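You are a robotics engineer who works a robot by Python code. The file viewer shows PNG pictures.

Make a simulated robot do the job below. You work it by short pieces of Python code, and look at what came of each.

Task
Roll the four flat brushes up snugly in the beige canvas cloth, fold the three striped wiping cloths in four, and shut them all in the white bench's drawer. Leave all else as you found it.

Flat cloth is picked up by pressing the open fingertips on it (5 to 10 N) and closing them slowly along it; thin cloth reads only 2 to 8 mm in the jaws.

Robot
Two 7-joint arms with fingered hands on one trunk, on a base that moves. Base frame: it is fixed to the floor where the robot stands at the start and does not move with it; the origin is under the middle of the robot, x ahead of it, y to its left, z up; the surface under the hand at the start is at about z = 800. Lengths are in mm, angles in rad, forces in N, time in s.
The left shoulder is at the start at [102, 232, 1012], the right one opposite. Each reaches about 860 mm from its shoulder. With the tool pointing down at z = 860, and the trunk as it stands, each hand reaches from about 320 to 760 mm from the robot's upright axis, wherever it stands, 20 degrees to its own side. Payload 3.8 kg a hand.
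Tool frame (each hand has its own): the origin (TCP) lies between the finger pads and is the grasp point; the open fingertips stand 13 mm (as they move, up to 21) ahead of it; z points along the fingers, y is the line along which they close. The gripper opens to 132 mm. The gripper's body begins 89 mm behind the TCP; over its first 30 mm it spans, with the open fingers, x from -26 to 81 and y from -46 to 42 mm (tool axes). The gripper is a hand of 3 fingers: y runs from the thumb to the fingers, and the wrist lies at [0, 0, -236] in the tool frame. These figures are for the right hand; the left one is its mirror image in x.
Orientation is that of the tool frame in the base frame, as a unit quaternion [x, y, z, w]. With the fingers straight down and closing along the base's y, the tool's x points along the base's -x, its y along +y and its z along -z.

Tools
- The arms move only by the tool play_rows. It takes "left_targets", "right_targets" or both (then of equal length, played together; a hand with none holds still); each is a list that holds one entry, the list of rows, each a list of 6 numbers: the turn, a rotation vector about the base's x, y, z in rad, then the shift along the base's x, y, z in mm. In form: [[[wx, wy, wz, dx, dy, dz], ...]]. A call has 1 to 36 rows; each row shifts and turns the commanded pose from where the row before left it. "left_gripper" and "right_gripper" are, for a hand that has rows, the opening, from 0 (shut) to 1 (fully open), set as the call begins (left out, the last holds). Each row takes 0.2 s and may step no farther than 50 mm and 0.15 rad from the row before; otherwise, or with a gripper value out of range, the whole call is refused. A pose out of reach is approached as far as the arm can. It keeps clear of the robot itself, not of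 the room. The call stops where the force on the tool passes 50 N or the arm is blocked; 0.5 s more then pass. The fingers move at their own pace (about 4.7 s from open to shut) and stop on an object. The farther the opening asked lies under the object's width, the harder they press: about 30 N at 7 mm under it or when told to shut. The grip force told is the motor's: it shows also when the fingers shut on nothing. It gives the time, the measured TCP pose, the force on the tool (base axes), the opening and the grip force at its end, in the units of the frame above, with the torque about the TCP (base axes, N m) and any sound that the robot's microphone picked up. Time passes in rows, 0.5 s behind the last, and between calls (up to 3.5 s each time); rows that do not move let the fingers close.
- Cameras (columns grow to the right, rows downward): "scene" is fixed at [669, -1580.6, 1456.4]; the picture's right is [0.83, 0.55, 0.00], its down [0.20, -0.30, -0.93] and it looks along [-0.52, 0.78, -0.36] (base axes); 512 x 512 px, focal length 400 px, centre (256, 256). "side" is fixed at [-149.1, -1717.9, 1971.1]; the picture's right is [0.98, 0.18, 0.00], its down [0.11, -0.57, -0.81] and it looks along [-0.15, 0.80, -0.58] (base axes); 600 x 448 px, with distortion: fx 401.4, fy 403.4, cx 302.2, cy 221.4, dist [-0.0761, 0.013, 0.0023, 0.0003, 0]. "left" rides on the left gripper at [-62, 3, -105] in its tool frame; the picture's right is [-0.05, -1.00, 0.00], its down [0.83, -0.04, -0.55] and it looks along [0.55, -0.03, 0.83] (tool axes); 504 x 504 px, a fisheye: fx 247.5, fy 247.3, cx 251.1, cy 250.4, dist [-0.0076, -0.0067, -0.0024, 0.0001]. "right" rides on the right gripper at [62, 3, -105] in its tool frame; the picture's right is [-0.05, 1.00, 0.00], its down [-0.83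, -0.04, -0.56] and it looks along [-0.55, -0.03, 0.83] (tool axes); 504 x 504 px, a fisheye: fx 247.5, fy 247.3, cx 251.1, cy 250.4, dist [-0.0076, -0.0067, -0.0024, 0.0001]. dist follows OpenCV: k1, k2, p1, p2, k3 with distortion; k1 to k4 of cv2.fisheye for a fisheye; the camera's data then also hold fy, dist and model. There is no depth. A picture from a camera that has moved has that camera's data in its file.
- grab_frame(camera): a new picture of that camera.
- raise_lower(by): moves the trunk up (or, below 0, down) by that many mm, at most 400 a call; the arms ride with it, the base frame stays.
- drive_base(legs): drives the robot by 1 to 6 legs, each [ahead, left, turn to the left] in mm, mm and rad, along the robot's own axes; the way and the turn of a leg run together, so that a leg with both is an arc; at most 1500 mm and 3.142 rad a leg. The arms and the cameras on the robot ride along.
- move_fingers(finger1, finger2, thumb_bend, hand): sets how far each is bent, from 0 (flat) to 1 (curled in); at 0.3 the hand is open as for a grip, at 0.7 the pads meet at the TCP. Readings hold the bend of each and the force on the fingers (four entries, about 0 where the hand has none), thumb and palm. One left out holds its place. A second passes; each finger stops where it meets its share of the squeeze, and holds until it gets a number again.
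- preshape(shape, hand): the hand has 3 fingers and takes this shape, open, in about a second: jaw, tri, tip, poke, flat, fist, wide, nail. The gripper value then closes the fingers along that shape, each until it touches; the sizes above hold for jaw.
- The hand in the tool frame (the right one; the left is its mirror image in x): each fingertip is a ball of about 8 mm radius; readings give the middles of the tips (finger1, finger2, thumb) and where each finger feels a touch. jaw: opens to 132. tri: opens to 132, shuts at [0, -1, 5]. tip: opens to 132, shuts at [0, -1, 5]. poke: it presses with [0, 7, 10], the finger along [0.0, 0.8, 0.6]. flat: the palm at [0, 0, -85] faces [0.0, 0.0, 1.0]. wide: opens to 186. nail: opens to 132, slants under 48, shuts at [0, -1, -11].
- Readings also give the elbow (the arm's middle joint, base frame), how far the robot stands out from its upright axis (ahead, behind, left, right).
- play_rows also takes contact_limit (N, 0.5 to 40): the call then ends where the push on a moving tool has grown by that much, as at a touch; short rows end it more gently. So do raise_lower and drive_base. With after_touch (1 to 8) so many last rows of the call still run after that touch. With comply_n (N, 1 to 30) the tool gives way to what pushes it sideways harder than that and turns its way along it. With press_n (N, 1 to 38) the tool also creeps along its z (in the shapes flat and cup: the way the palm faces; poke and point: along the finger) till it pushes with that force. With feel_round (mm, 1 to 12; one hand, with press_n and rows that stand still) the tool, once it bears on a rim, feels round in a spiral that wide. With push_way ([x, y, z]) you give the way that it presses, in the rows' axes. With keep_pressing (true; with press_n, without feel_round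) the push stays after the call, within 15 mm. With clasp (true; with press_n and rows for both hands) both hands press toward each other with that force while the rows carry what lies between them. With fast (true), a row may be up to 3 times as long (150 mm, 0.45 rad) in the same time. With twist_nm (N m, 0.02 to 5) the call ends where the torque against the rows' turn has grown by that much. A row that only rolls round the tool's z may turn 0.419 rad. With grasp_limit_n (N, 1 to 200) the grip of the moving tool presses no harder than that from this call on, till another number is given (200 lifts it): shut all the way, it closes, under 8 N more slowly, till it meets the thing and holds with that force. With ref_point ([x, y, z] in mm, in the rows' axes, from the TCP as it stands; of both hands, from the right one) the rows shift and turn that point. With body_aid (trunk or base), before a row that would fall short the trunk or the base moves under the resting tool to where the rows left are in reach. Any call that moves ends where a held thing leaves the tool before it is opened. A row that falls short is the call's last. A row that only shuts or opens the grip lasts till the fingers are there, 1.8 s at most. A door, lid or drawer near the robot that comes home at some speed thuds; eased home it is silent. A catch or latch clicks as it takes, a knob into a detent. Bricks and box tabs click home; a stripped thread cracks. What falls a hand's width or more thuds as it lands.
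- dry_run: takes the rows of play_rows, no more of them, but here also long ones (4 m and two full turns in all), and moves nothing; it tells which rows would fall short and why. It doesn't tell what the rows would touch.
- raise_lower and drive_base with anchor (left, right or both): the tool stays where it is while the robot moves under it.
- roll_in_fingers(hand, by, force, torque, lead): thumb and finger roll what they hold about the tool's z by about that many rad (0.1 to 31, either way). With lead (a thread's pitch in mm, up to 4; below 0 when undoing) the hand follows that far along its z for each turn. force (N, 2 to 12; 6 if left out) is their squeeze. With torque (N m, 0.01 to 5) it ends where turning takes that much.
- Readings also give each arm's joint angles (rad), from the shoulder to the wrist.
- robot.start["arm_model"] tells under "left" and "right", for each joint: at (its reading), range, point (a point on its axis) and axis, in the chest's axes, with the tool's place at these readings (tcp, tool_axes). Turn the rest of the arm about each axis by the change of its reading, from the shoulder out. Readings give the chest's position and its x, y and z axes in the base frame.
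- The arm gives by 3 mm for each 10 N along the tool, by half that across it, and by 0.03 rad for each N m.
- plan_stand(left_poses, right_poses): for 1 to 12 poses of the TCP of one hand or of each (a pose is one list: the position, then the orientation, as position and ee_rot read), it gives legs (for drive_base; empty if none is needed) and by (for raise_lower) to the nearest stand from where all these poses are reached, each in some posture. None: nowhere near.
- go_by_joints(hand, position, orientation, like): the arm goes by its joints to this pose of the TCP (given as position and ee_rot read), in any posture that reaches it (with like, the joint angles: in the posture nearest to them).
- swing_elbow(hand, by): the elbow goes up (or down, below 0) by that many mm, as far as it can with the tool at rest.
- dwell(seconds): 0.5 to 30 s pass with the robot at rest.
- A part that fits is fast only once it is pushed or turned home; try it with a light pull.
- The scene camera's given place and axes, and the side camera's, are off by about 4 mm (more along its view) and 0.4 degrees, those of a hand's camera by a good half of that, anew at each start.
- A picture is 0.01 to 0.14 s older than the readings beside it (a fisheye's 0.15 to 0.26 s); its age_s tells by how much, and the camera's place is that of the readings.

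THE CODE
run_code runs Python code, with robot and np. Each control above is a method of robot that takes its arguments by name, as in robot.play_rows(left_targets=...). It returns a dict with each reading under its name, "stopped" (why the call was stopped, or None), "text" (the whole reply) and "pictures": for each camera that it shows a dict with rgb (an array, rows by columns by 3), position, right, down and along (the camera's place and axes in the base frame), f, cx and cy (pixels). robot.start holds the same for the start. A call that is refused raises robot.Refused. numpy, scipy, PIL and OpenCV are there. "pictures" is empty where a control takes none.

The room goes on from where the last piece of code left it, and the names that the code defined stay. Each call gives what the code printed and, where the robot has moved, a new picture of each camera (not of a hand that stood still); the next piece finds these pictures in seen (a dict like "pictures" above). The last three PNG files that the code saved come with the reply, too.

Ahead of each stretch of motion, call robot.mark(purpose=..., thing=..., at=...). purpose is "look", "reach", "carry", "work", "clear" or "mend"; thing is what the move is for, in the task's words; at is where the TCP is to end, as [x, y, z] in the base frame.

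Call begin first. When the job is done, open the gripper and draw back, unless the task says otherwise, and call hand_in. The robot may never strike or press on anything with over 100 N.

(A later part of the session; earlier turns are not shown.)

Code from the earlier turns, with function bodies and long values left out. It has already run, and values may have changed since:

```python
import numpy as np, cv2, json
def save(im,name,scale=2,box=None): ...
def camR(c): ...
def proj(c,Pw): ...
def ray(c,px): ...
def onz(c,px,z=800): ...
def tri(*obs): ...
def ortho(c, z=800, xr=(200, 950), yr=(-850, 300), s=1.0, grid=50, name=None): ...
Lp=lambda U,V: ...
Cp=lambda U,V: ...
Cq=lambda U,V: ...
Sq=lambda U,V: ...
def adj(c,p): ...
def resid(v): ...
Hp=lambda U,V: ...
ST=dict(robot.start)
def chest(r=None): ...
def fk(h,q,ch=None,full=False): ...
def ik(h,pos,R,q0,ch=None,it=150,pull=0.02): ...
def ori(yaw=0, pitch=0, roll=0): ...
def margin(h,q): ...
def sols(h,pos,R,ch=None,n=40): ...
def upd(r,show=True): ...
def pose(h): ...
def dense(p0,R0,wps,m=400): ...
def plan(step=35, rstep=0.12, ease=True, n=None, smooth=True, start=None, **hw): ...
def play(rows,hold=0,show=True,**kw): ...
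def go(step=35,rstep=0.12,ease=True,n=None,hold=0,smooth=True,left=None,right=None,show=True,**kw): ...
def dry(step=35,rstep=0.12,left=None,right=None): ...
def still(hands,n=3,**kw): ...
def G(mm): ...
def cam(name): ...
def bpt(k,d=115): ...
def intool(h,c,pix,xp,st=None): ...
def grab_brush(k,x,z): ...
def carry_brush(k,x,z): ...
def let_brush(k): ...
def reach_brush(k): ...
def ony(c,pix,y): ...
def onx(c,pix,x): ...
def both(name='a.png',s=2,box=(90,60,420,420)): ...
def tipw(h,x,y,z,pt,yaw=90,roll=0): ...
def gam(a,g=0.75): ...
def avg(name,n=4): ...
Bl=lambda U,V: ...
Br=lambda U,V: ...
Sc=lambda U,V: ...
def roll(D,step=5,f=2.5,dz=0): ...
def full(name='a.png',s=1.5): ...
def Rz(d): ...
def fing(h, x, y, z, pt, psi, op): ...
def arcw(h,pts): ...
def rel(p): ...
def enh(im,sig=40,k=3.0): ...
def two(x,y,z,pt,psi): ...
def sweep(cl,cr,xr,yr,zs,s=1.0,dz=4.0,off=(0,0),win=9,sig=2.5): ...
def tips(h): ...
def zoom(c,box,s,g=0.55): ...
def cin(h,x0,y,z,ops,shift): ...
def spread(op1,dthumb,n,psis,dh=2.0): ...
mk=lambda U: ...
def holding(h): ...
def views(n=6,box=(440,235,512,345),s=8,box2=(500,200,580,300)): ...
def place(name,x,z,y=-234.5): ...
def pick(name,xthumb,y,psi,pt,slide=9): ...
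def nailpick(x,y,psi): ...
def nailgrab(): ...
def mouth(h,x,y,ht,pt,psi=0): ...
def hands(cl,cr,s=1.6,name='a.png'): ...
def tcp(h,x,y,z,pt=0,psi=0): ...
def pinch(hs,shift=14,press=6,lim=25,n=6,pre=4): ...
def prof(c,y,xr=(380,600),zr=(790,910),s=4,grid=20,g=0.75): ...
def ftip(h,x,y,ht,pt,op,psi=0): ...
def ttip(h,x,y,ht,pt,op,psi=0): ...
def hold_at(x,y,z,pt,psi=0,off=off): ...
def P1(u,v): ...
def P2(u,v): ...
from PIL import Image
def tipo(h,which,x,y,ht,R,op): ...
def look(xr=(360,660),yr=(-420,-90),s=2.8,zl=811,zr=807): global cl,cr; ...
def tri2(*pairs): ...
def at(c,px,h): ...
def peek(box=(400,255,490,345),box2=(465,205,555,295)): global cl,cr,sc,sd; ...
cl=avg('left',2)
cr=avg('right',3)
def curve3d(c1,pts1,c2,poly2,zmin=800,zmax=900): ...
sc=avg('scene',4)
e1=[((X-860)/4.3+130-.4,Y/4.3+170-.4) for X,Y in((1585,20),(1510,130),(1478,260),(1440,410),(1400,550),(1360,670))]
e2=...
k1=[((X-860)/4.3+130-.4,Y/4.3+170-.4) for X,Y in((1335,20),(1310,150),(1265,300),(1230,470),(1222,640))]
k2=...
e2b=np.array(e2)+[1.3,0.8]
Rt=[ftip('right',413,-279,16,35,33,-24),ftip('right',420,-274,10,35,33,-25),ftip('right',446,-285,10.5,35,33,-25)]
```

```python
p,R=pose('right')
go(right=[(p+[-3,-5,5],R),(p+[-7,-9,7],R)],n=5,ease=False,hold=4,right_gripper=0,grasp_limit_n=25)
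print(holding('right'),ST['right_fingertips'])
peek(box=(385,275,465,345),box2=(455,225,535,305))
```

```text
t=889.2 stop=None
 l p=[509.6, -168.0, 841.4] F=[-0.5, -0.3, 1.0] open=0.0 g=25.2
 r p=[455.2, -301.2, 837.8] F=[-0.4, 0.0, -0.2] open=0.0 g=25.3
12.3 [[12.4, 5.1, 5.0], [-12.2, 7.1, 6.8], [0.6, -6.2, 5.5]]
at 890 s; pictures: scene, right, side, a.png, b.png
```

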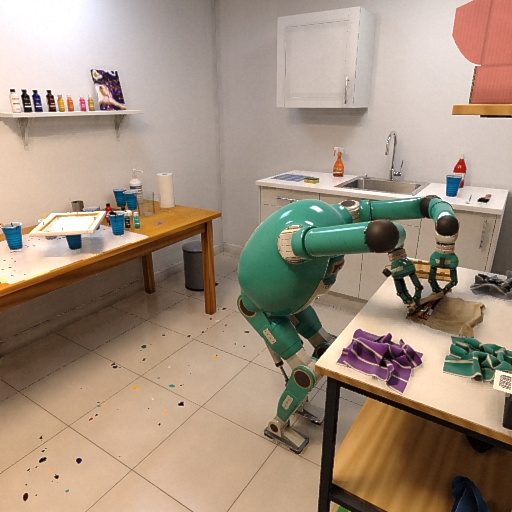

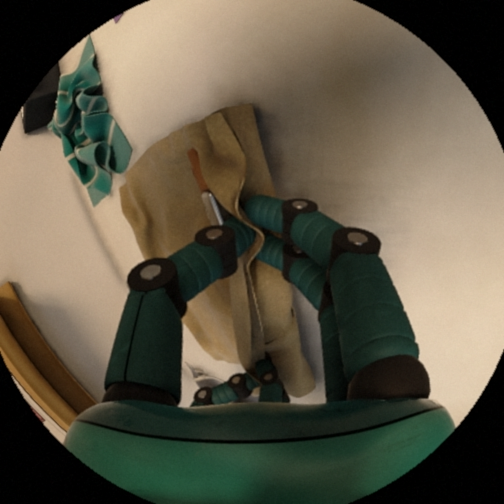

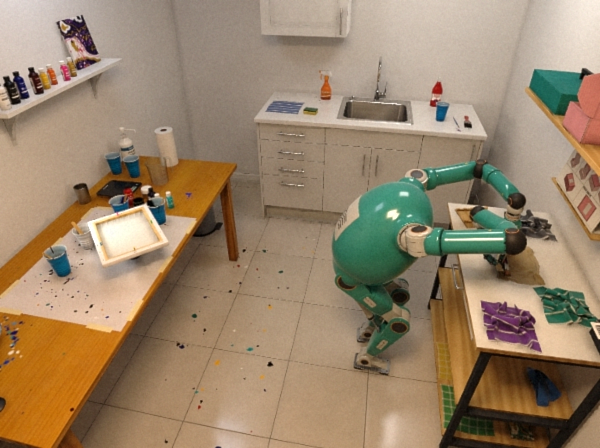

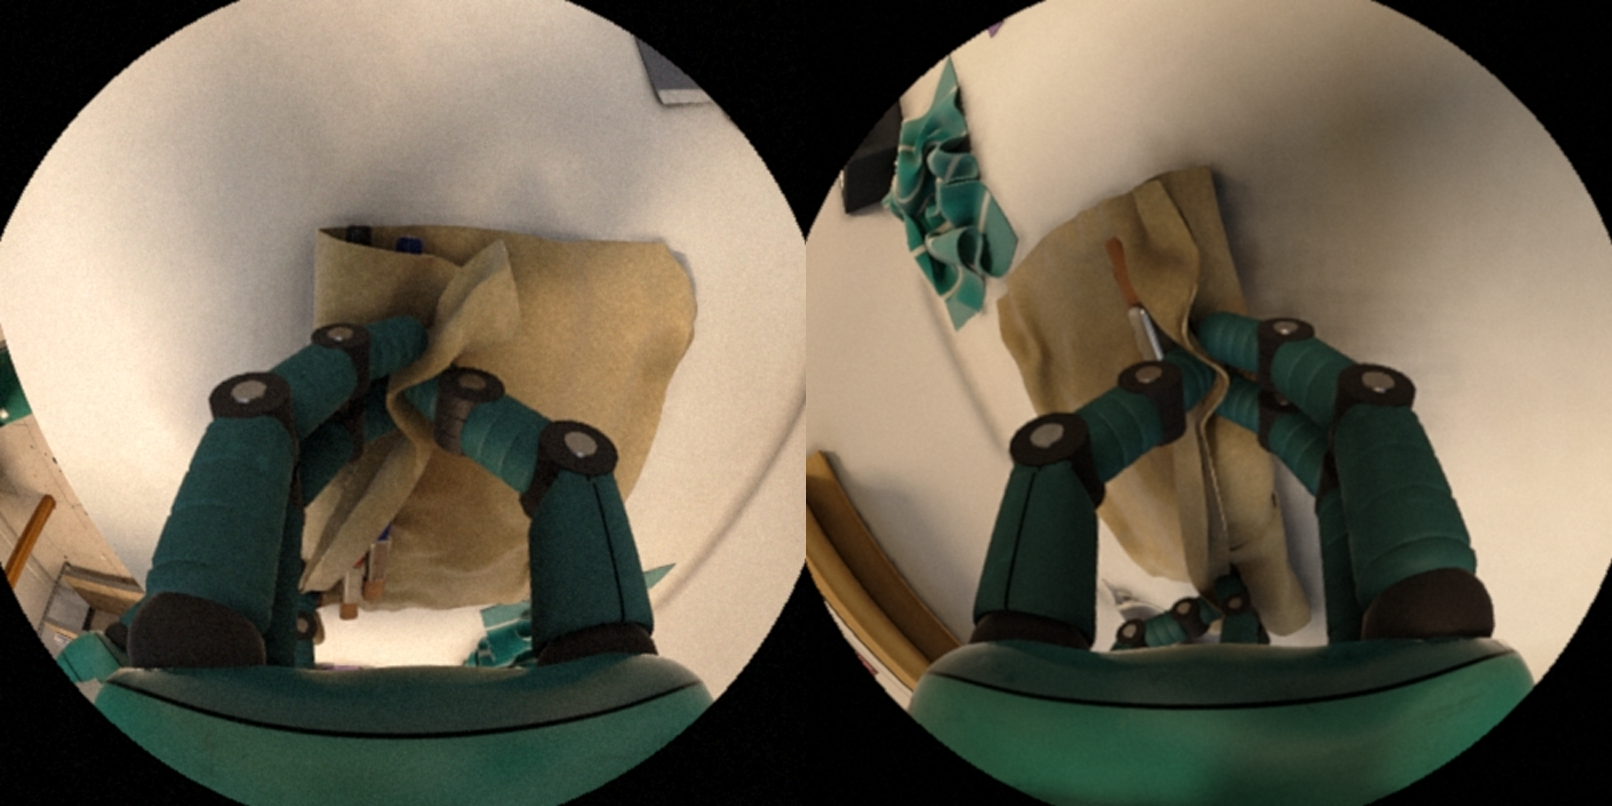

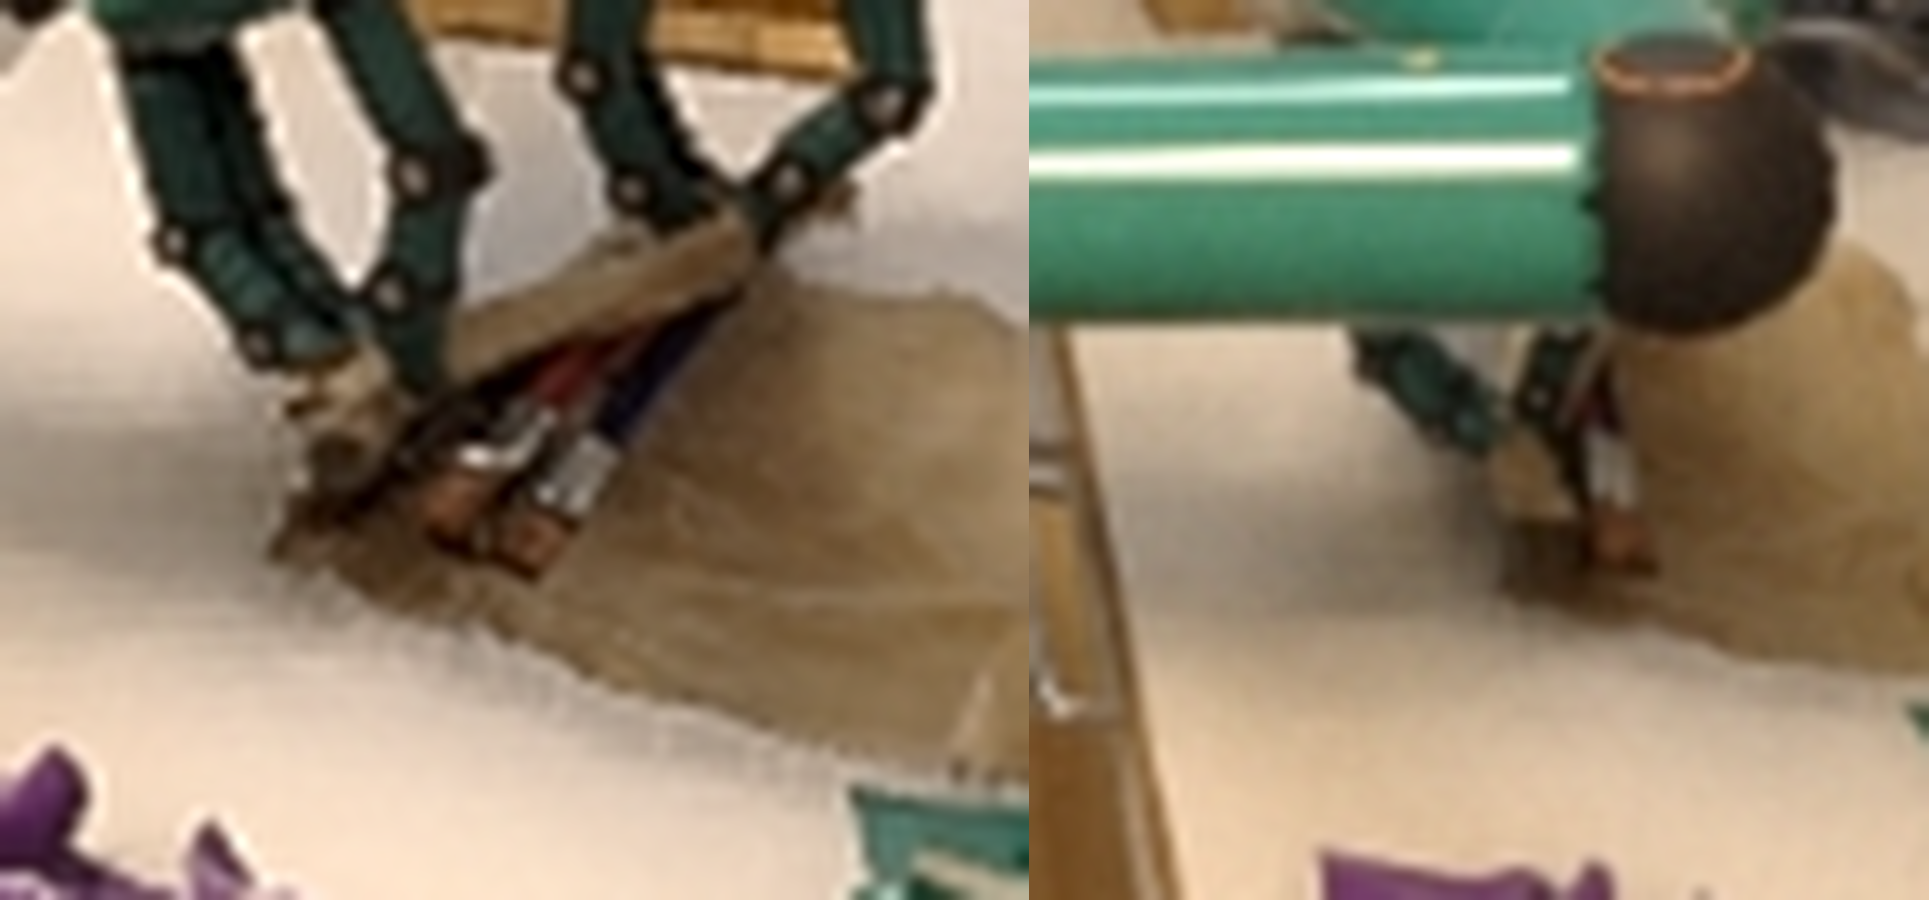

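```python
print(pose('left'),pose('right'),holding('left'),holding('right'))
cl=avg('left',3); cr=avg('right',3); sc=avg('scene',3)
hands(cl,cr)
```

```text
(array([ 509.6, -168. ,  841.4]), array([[ 1.03890707e-04, -9.97298842e-01,  7.34507298e-02],
       [-9.99996004e-01,  1.03890707e-04,  2.82502807e-03],
       [-2.82502807e-03, -7.34507298e-02, -9.97294846e-01]])) (array([ 455.2, -301.2,  837.8]), array([[-0.42358525, -0.74155233,  0.52026501],
       [-0.90585349,  0.3453386 , -0.24529718],
       [ 0.0022331 , -0.57518814, -0.8180181 ]])) 9.9 12.3
at 890 s; pictures: a.png
```

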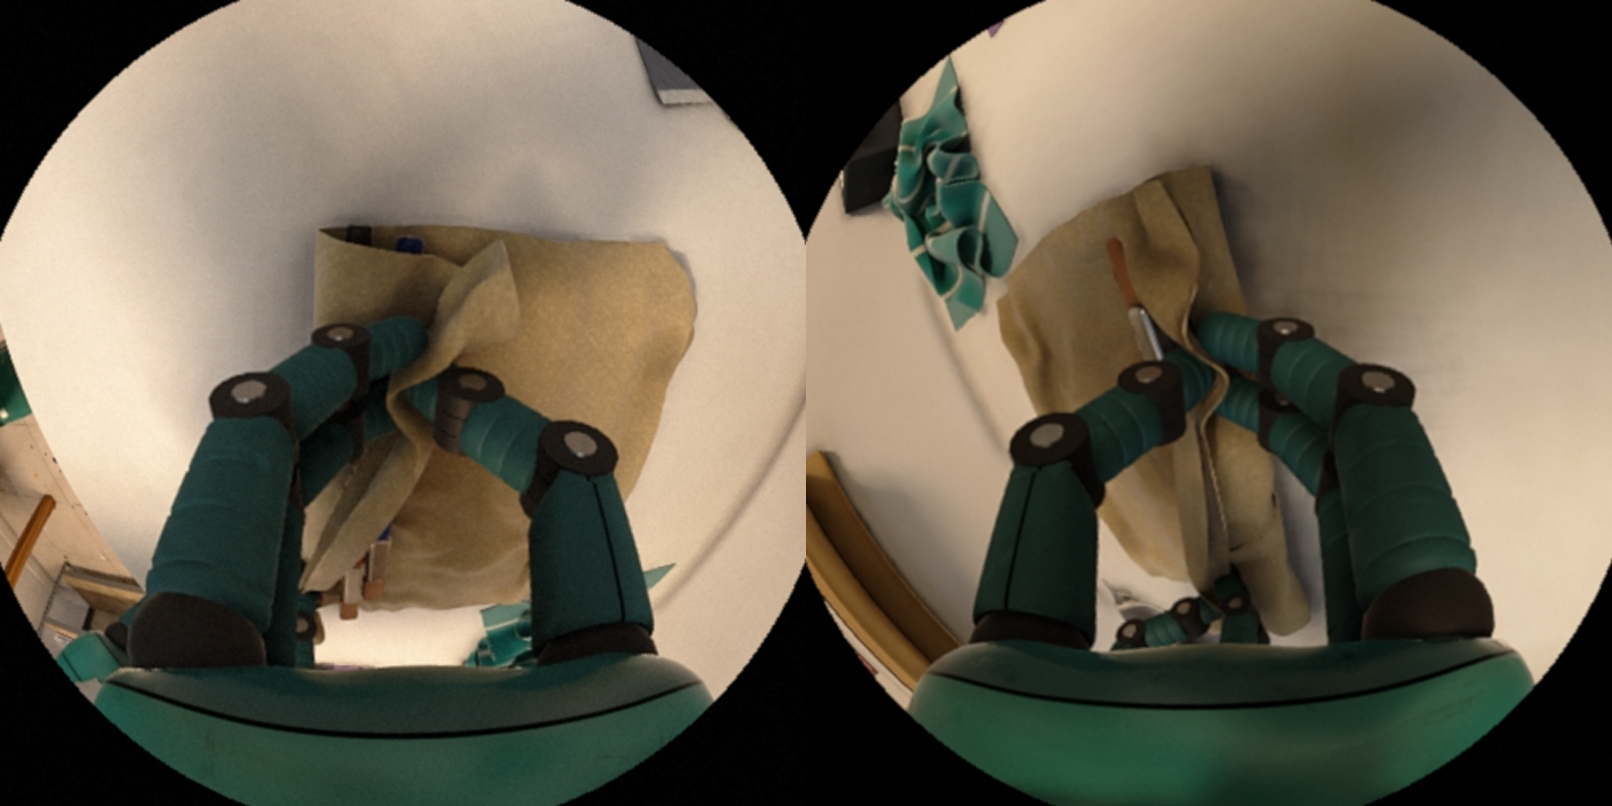

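```python
robot.mark(purpose='work',thing='beige canvas cloth (near flap over the brushes)',at=[480,-306,868])
go(right=[tcp('right',462,-303,856,28,-18),tcp('right',480,-306,868,18,-8)],step=12,rstep=0.08)
print(holding('left'),holding('right'))
peek()
```

```text
t=891.5 stop=None
 l p=[509.8, -167.9, 841.6] F=[-0.2, -0.1, 0.9] open=0.0 g=24.9
 r p=[480.1, -305.5, 867.6] F=[-0.5, -0.1, -0.2] open=0.0 g=24.8
9.6 12.3
at 894 s; pictures: scene, right, side, a.png, b.png
```

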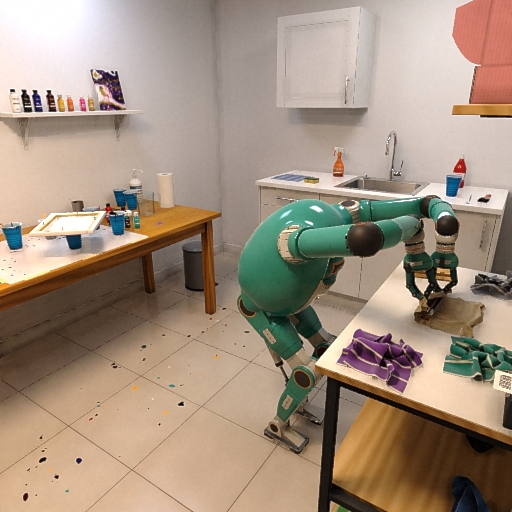

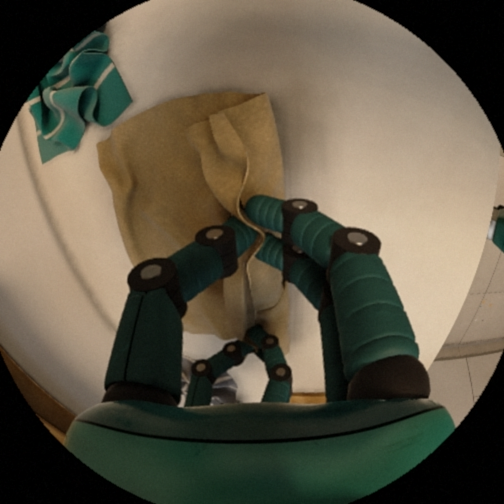

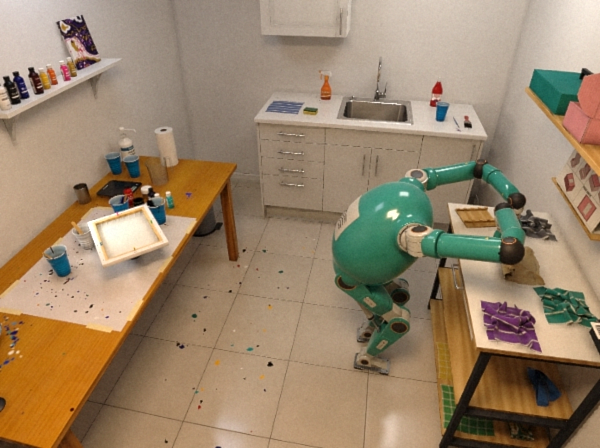

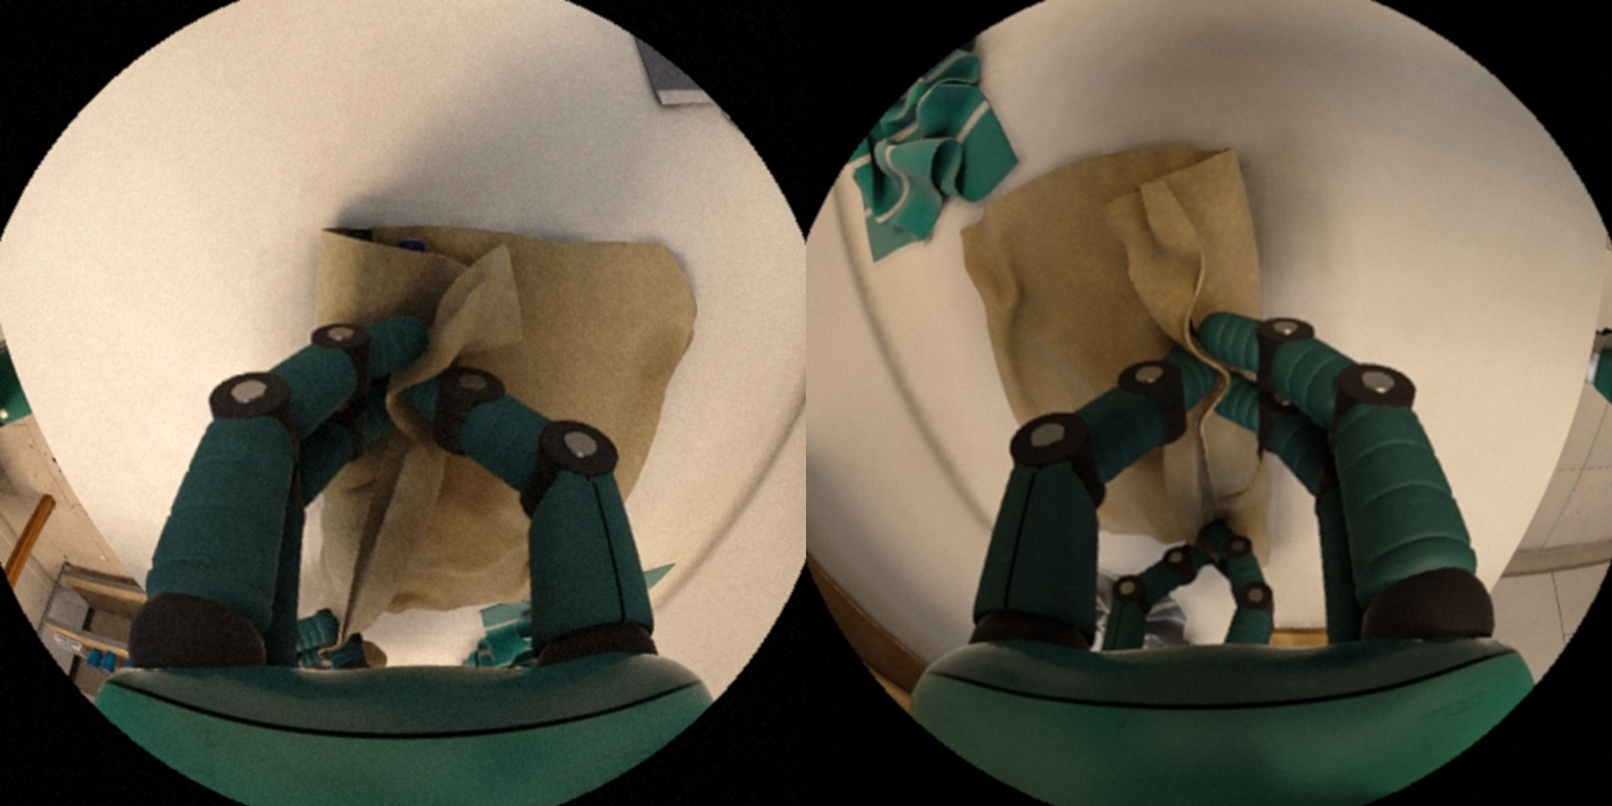

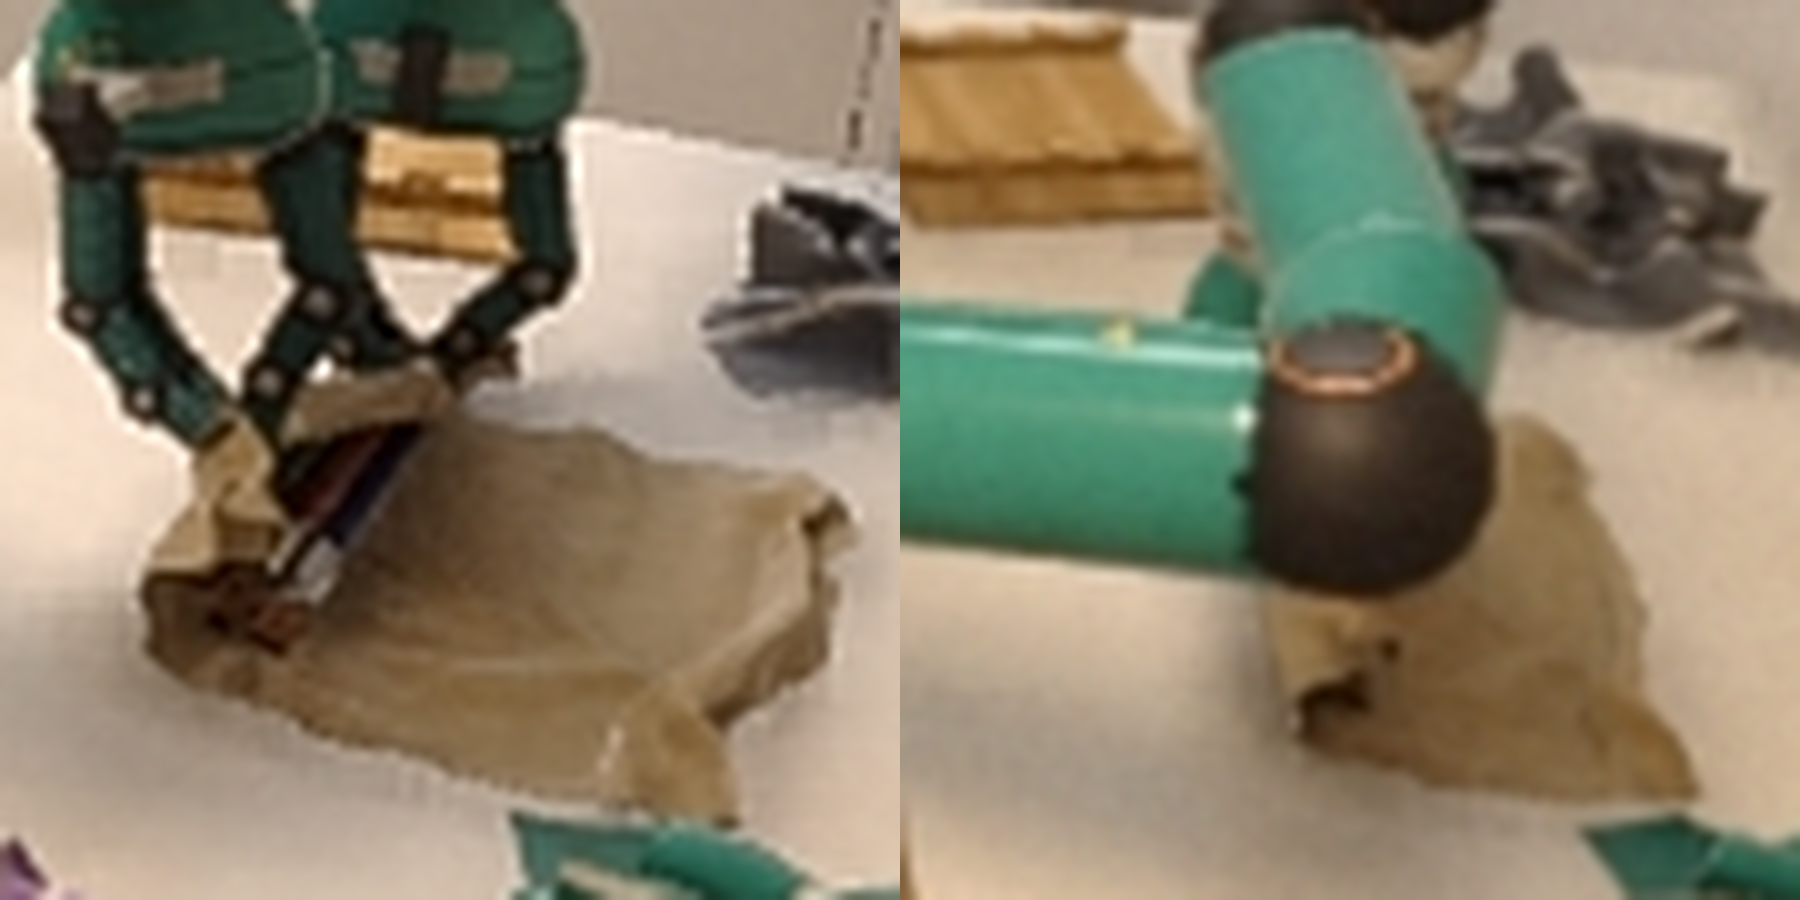

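```python
robot.mark(purpose='work',thing='beige canvas cloth (near flap over the brushes)',at=[518,-308,843])
go(right=[tcp('right',502,-307,860,8,-3),tcp('right',517,-308,844,0,0)],left=[tcp('left',514,-168,840,2,0),tcp('left',518,-168,837,0,0)],step=10,rstep=0.08)
print(holding('left'),holding('right'))
peek()
```

```text
t=895.9 stop=None
 l p=[518.0, -168.3, 837.1] F=[-0.4, 0.0, 1.4] open=0.0 g=25.0
 r p=[516.4, -308.2, 843.7] F=[-0.5, -0.5, 0.2] open=0.0 g=25.6
9.6 12.3
at 896 s; pictures: scene, right, left, side, a.png, b.png
```

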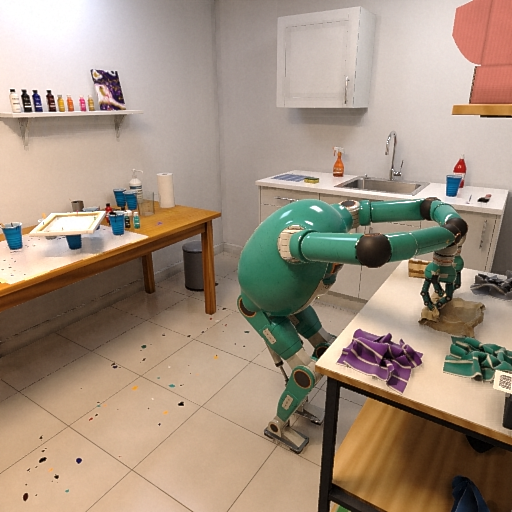

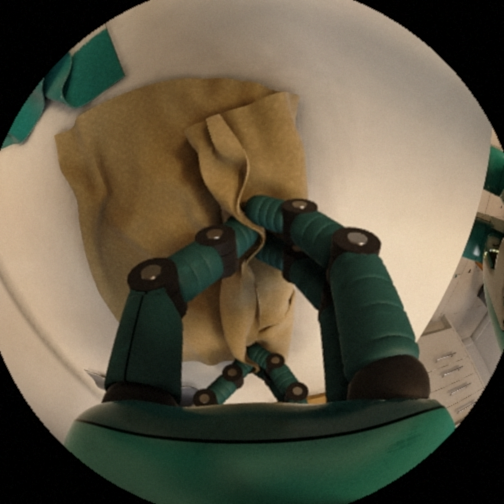

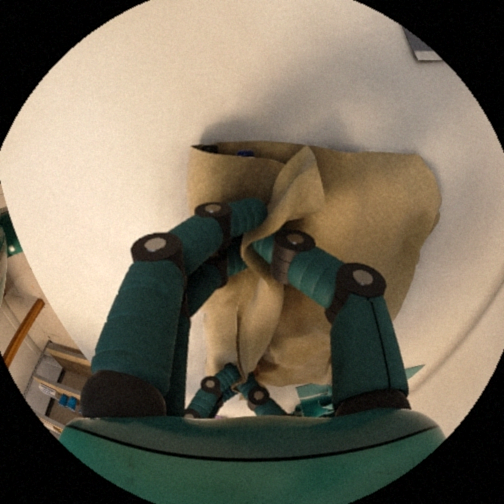

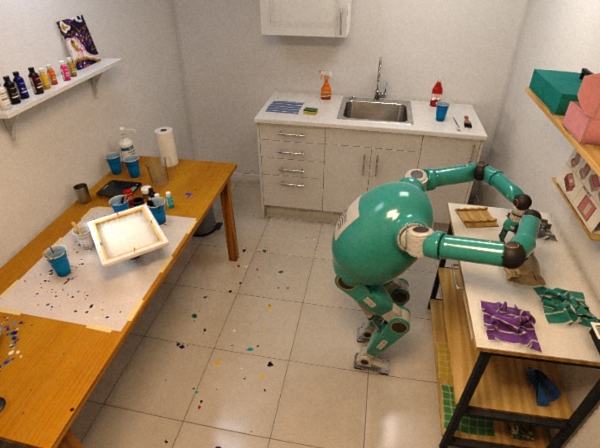

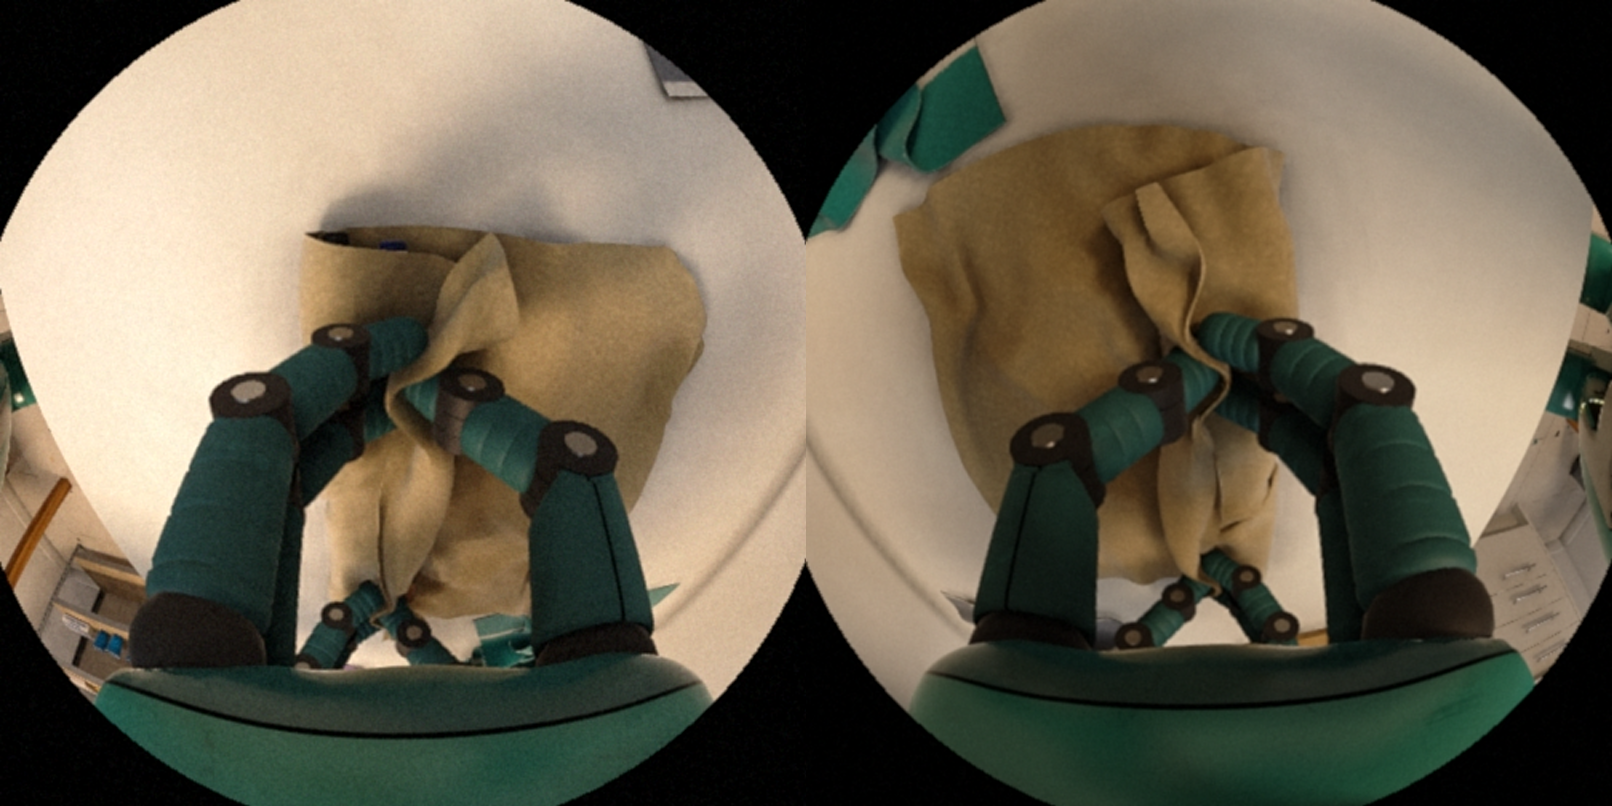

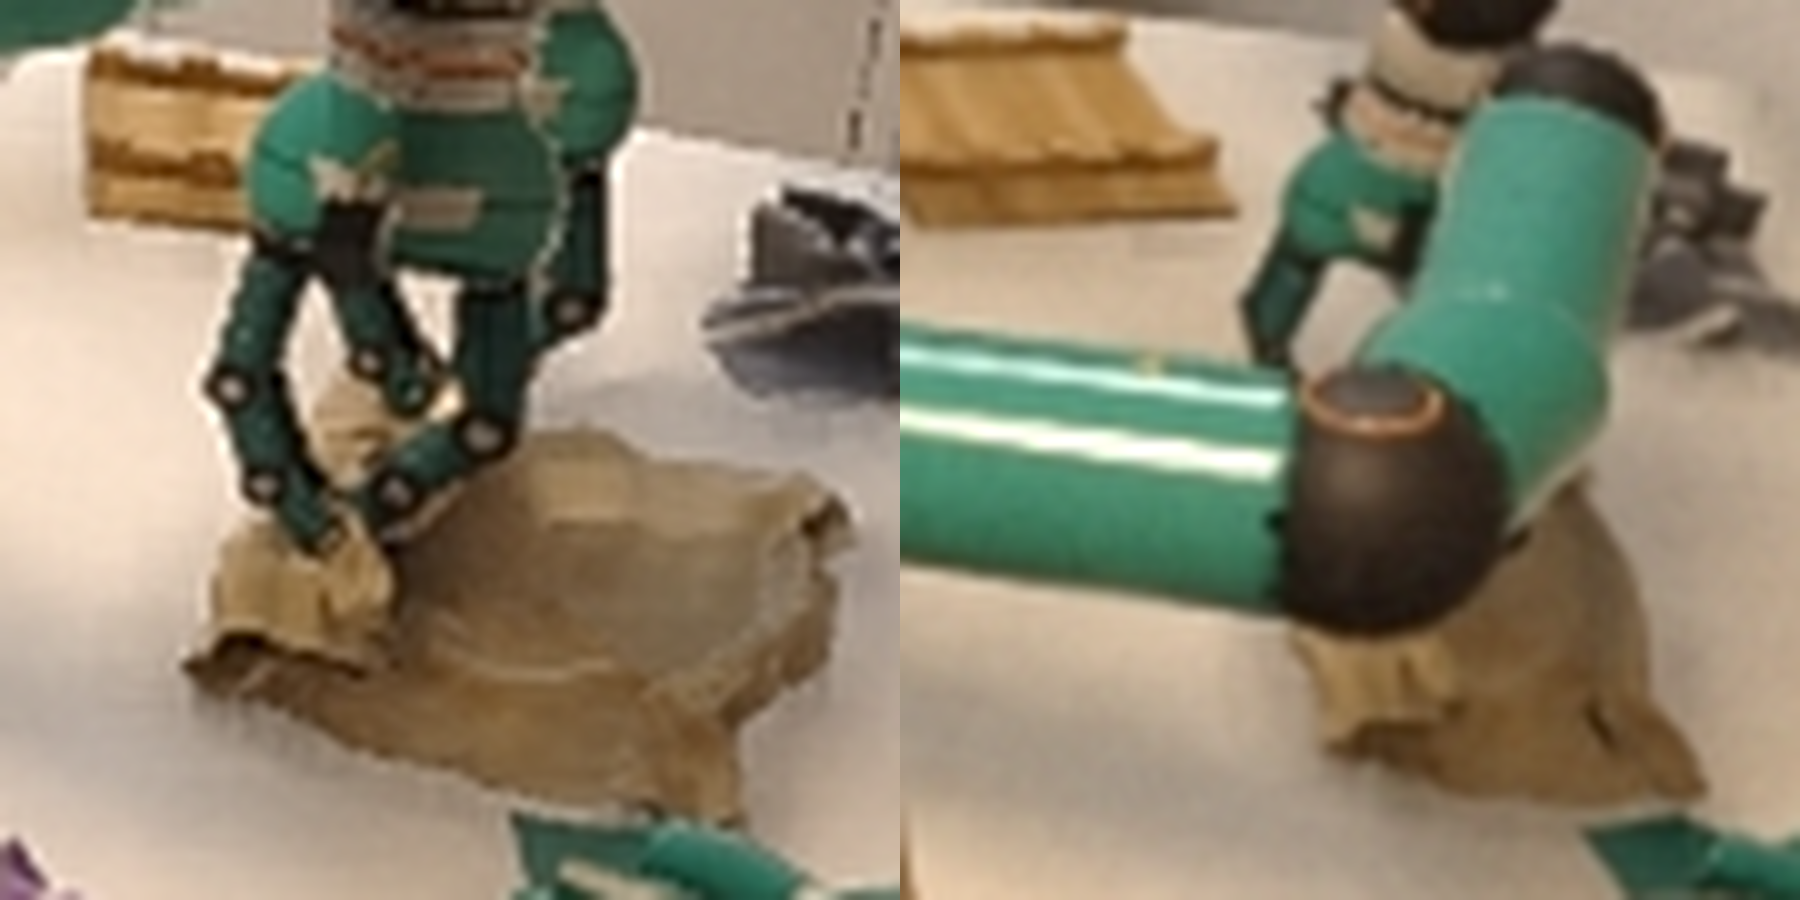

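```python
look((420,680),(-420,-90),2.8,zl=820,zr=816)
```

```text
at 896 s; pictures: a.png, c.png
```

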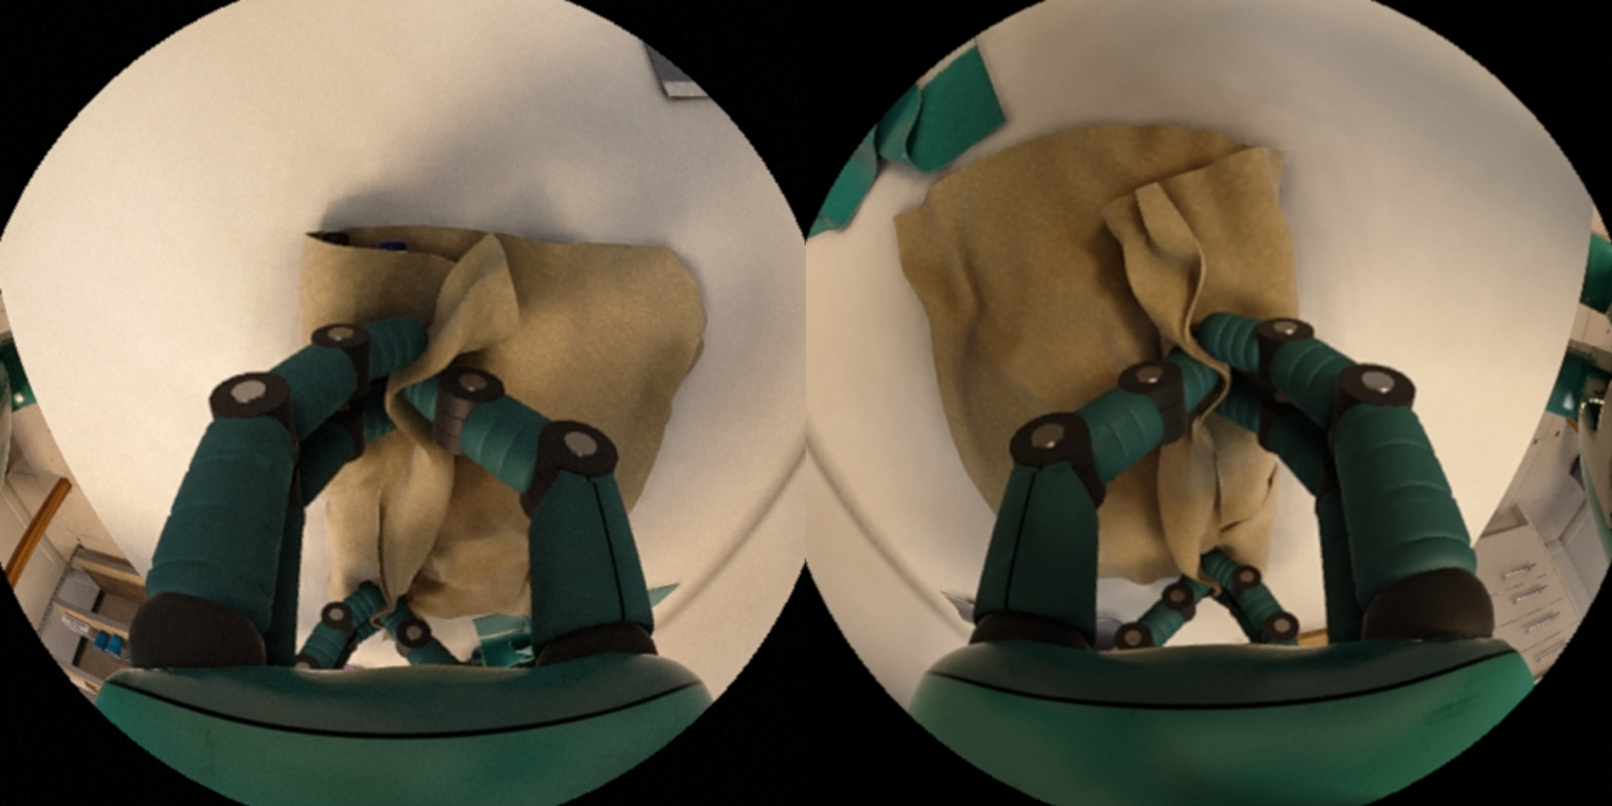

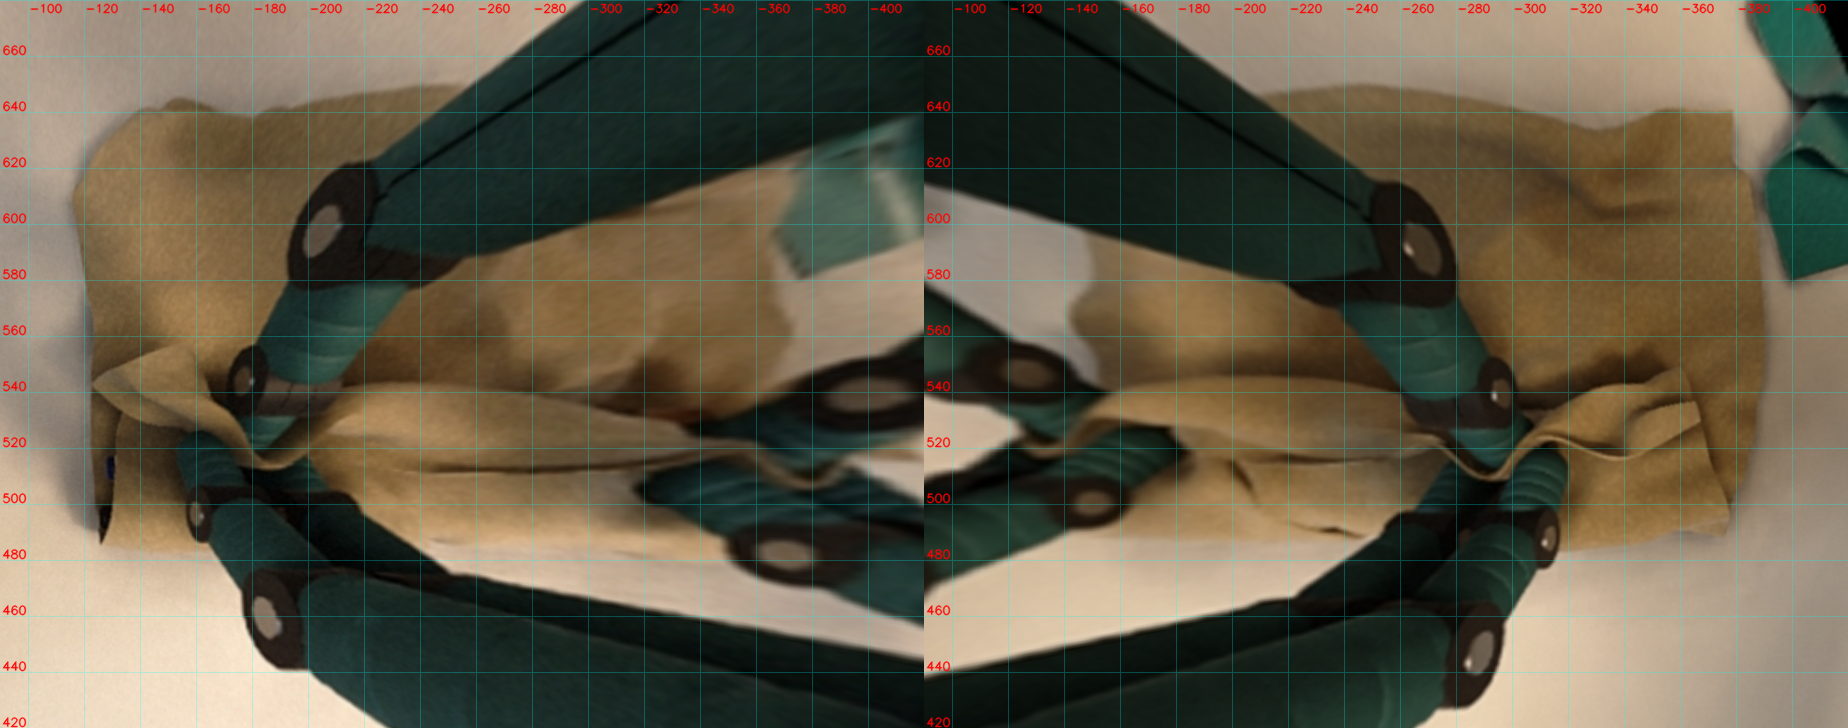

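```python
robot.mark(purpose='clear',thing='beige canvas cloth (near flap)',at=[580,-305,850])
op=24
def fw(h,y,pts): return [ftip(h,x,y,ht,0,o) for x,ht,o in pts]
Lp=[(518,27,6),(527,25,14),(537,19,22),(548,15,24),(556,20,24),(562,40,24)]
Rp=[(514,35,6),(526,32,14),(538,24,22),(549,17,24),(557,21,24),(563,42,24)]
L=fw('left',-168,Lp); Rr=fw('right',-308,Rp)
for a,b in zip(L,Rr): print(a[0].round(1),b[0].round(1))
go(left=L,right=Rr,step=8,left_gripper=G(op),right_gripper=G(op))
print(tips('left').round(0),tips('right').round(0))
peek()
```

```text
[ 526.3 -168.   838.6] [ 525.3 -308.   842.7]
[ 539.3 -168.   836.6] [ 541.3 -308.   839.7]
[ 553.3 -168.   830.6] [ 557.3 -308.   831.7]
[ 565.3 -168.   826.6] [ 569.3 -308.   824.7]
[ 573.3 -168.   831.6] [ 577.3 -308.   828.7]
[ 579.3 -168.   851.6] [ 583.3 -308.   849.7]
t=899.0 stop=None
 l p=[579.0, -167.9, 851.2] F=[-0.4, -0.5, 1.3] open=25.2 g=0.1
 r p=[583.6, -308.6, 849.9] F=[-0.5, -0.7, 0.0] open=24.1 g=0.0
[[ 559. -156.  846.]
 [ 559. -179.  846.]
 [ 600. -169.  848.]] [[ 564. -321.  845.]
 [ 564. -297.  845.]
 [ 605. -308.  846.]]
at 899 s; pictures: scene, right, left, side, a.png, b.png
```

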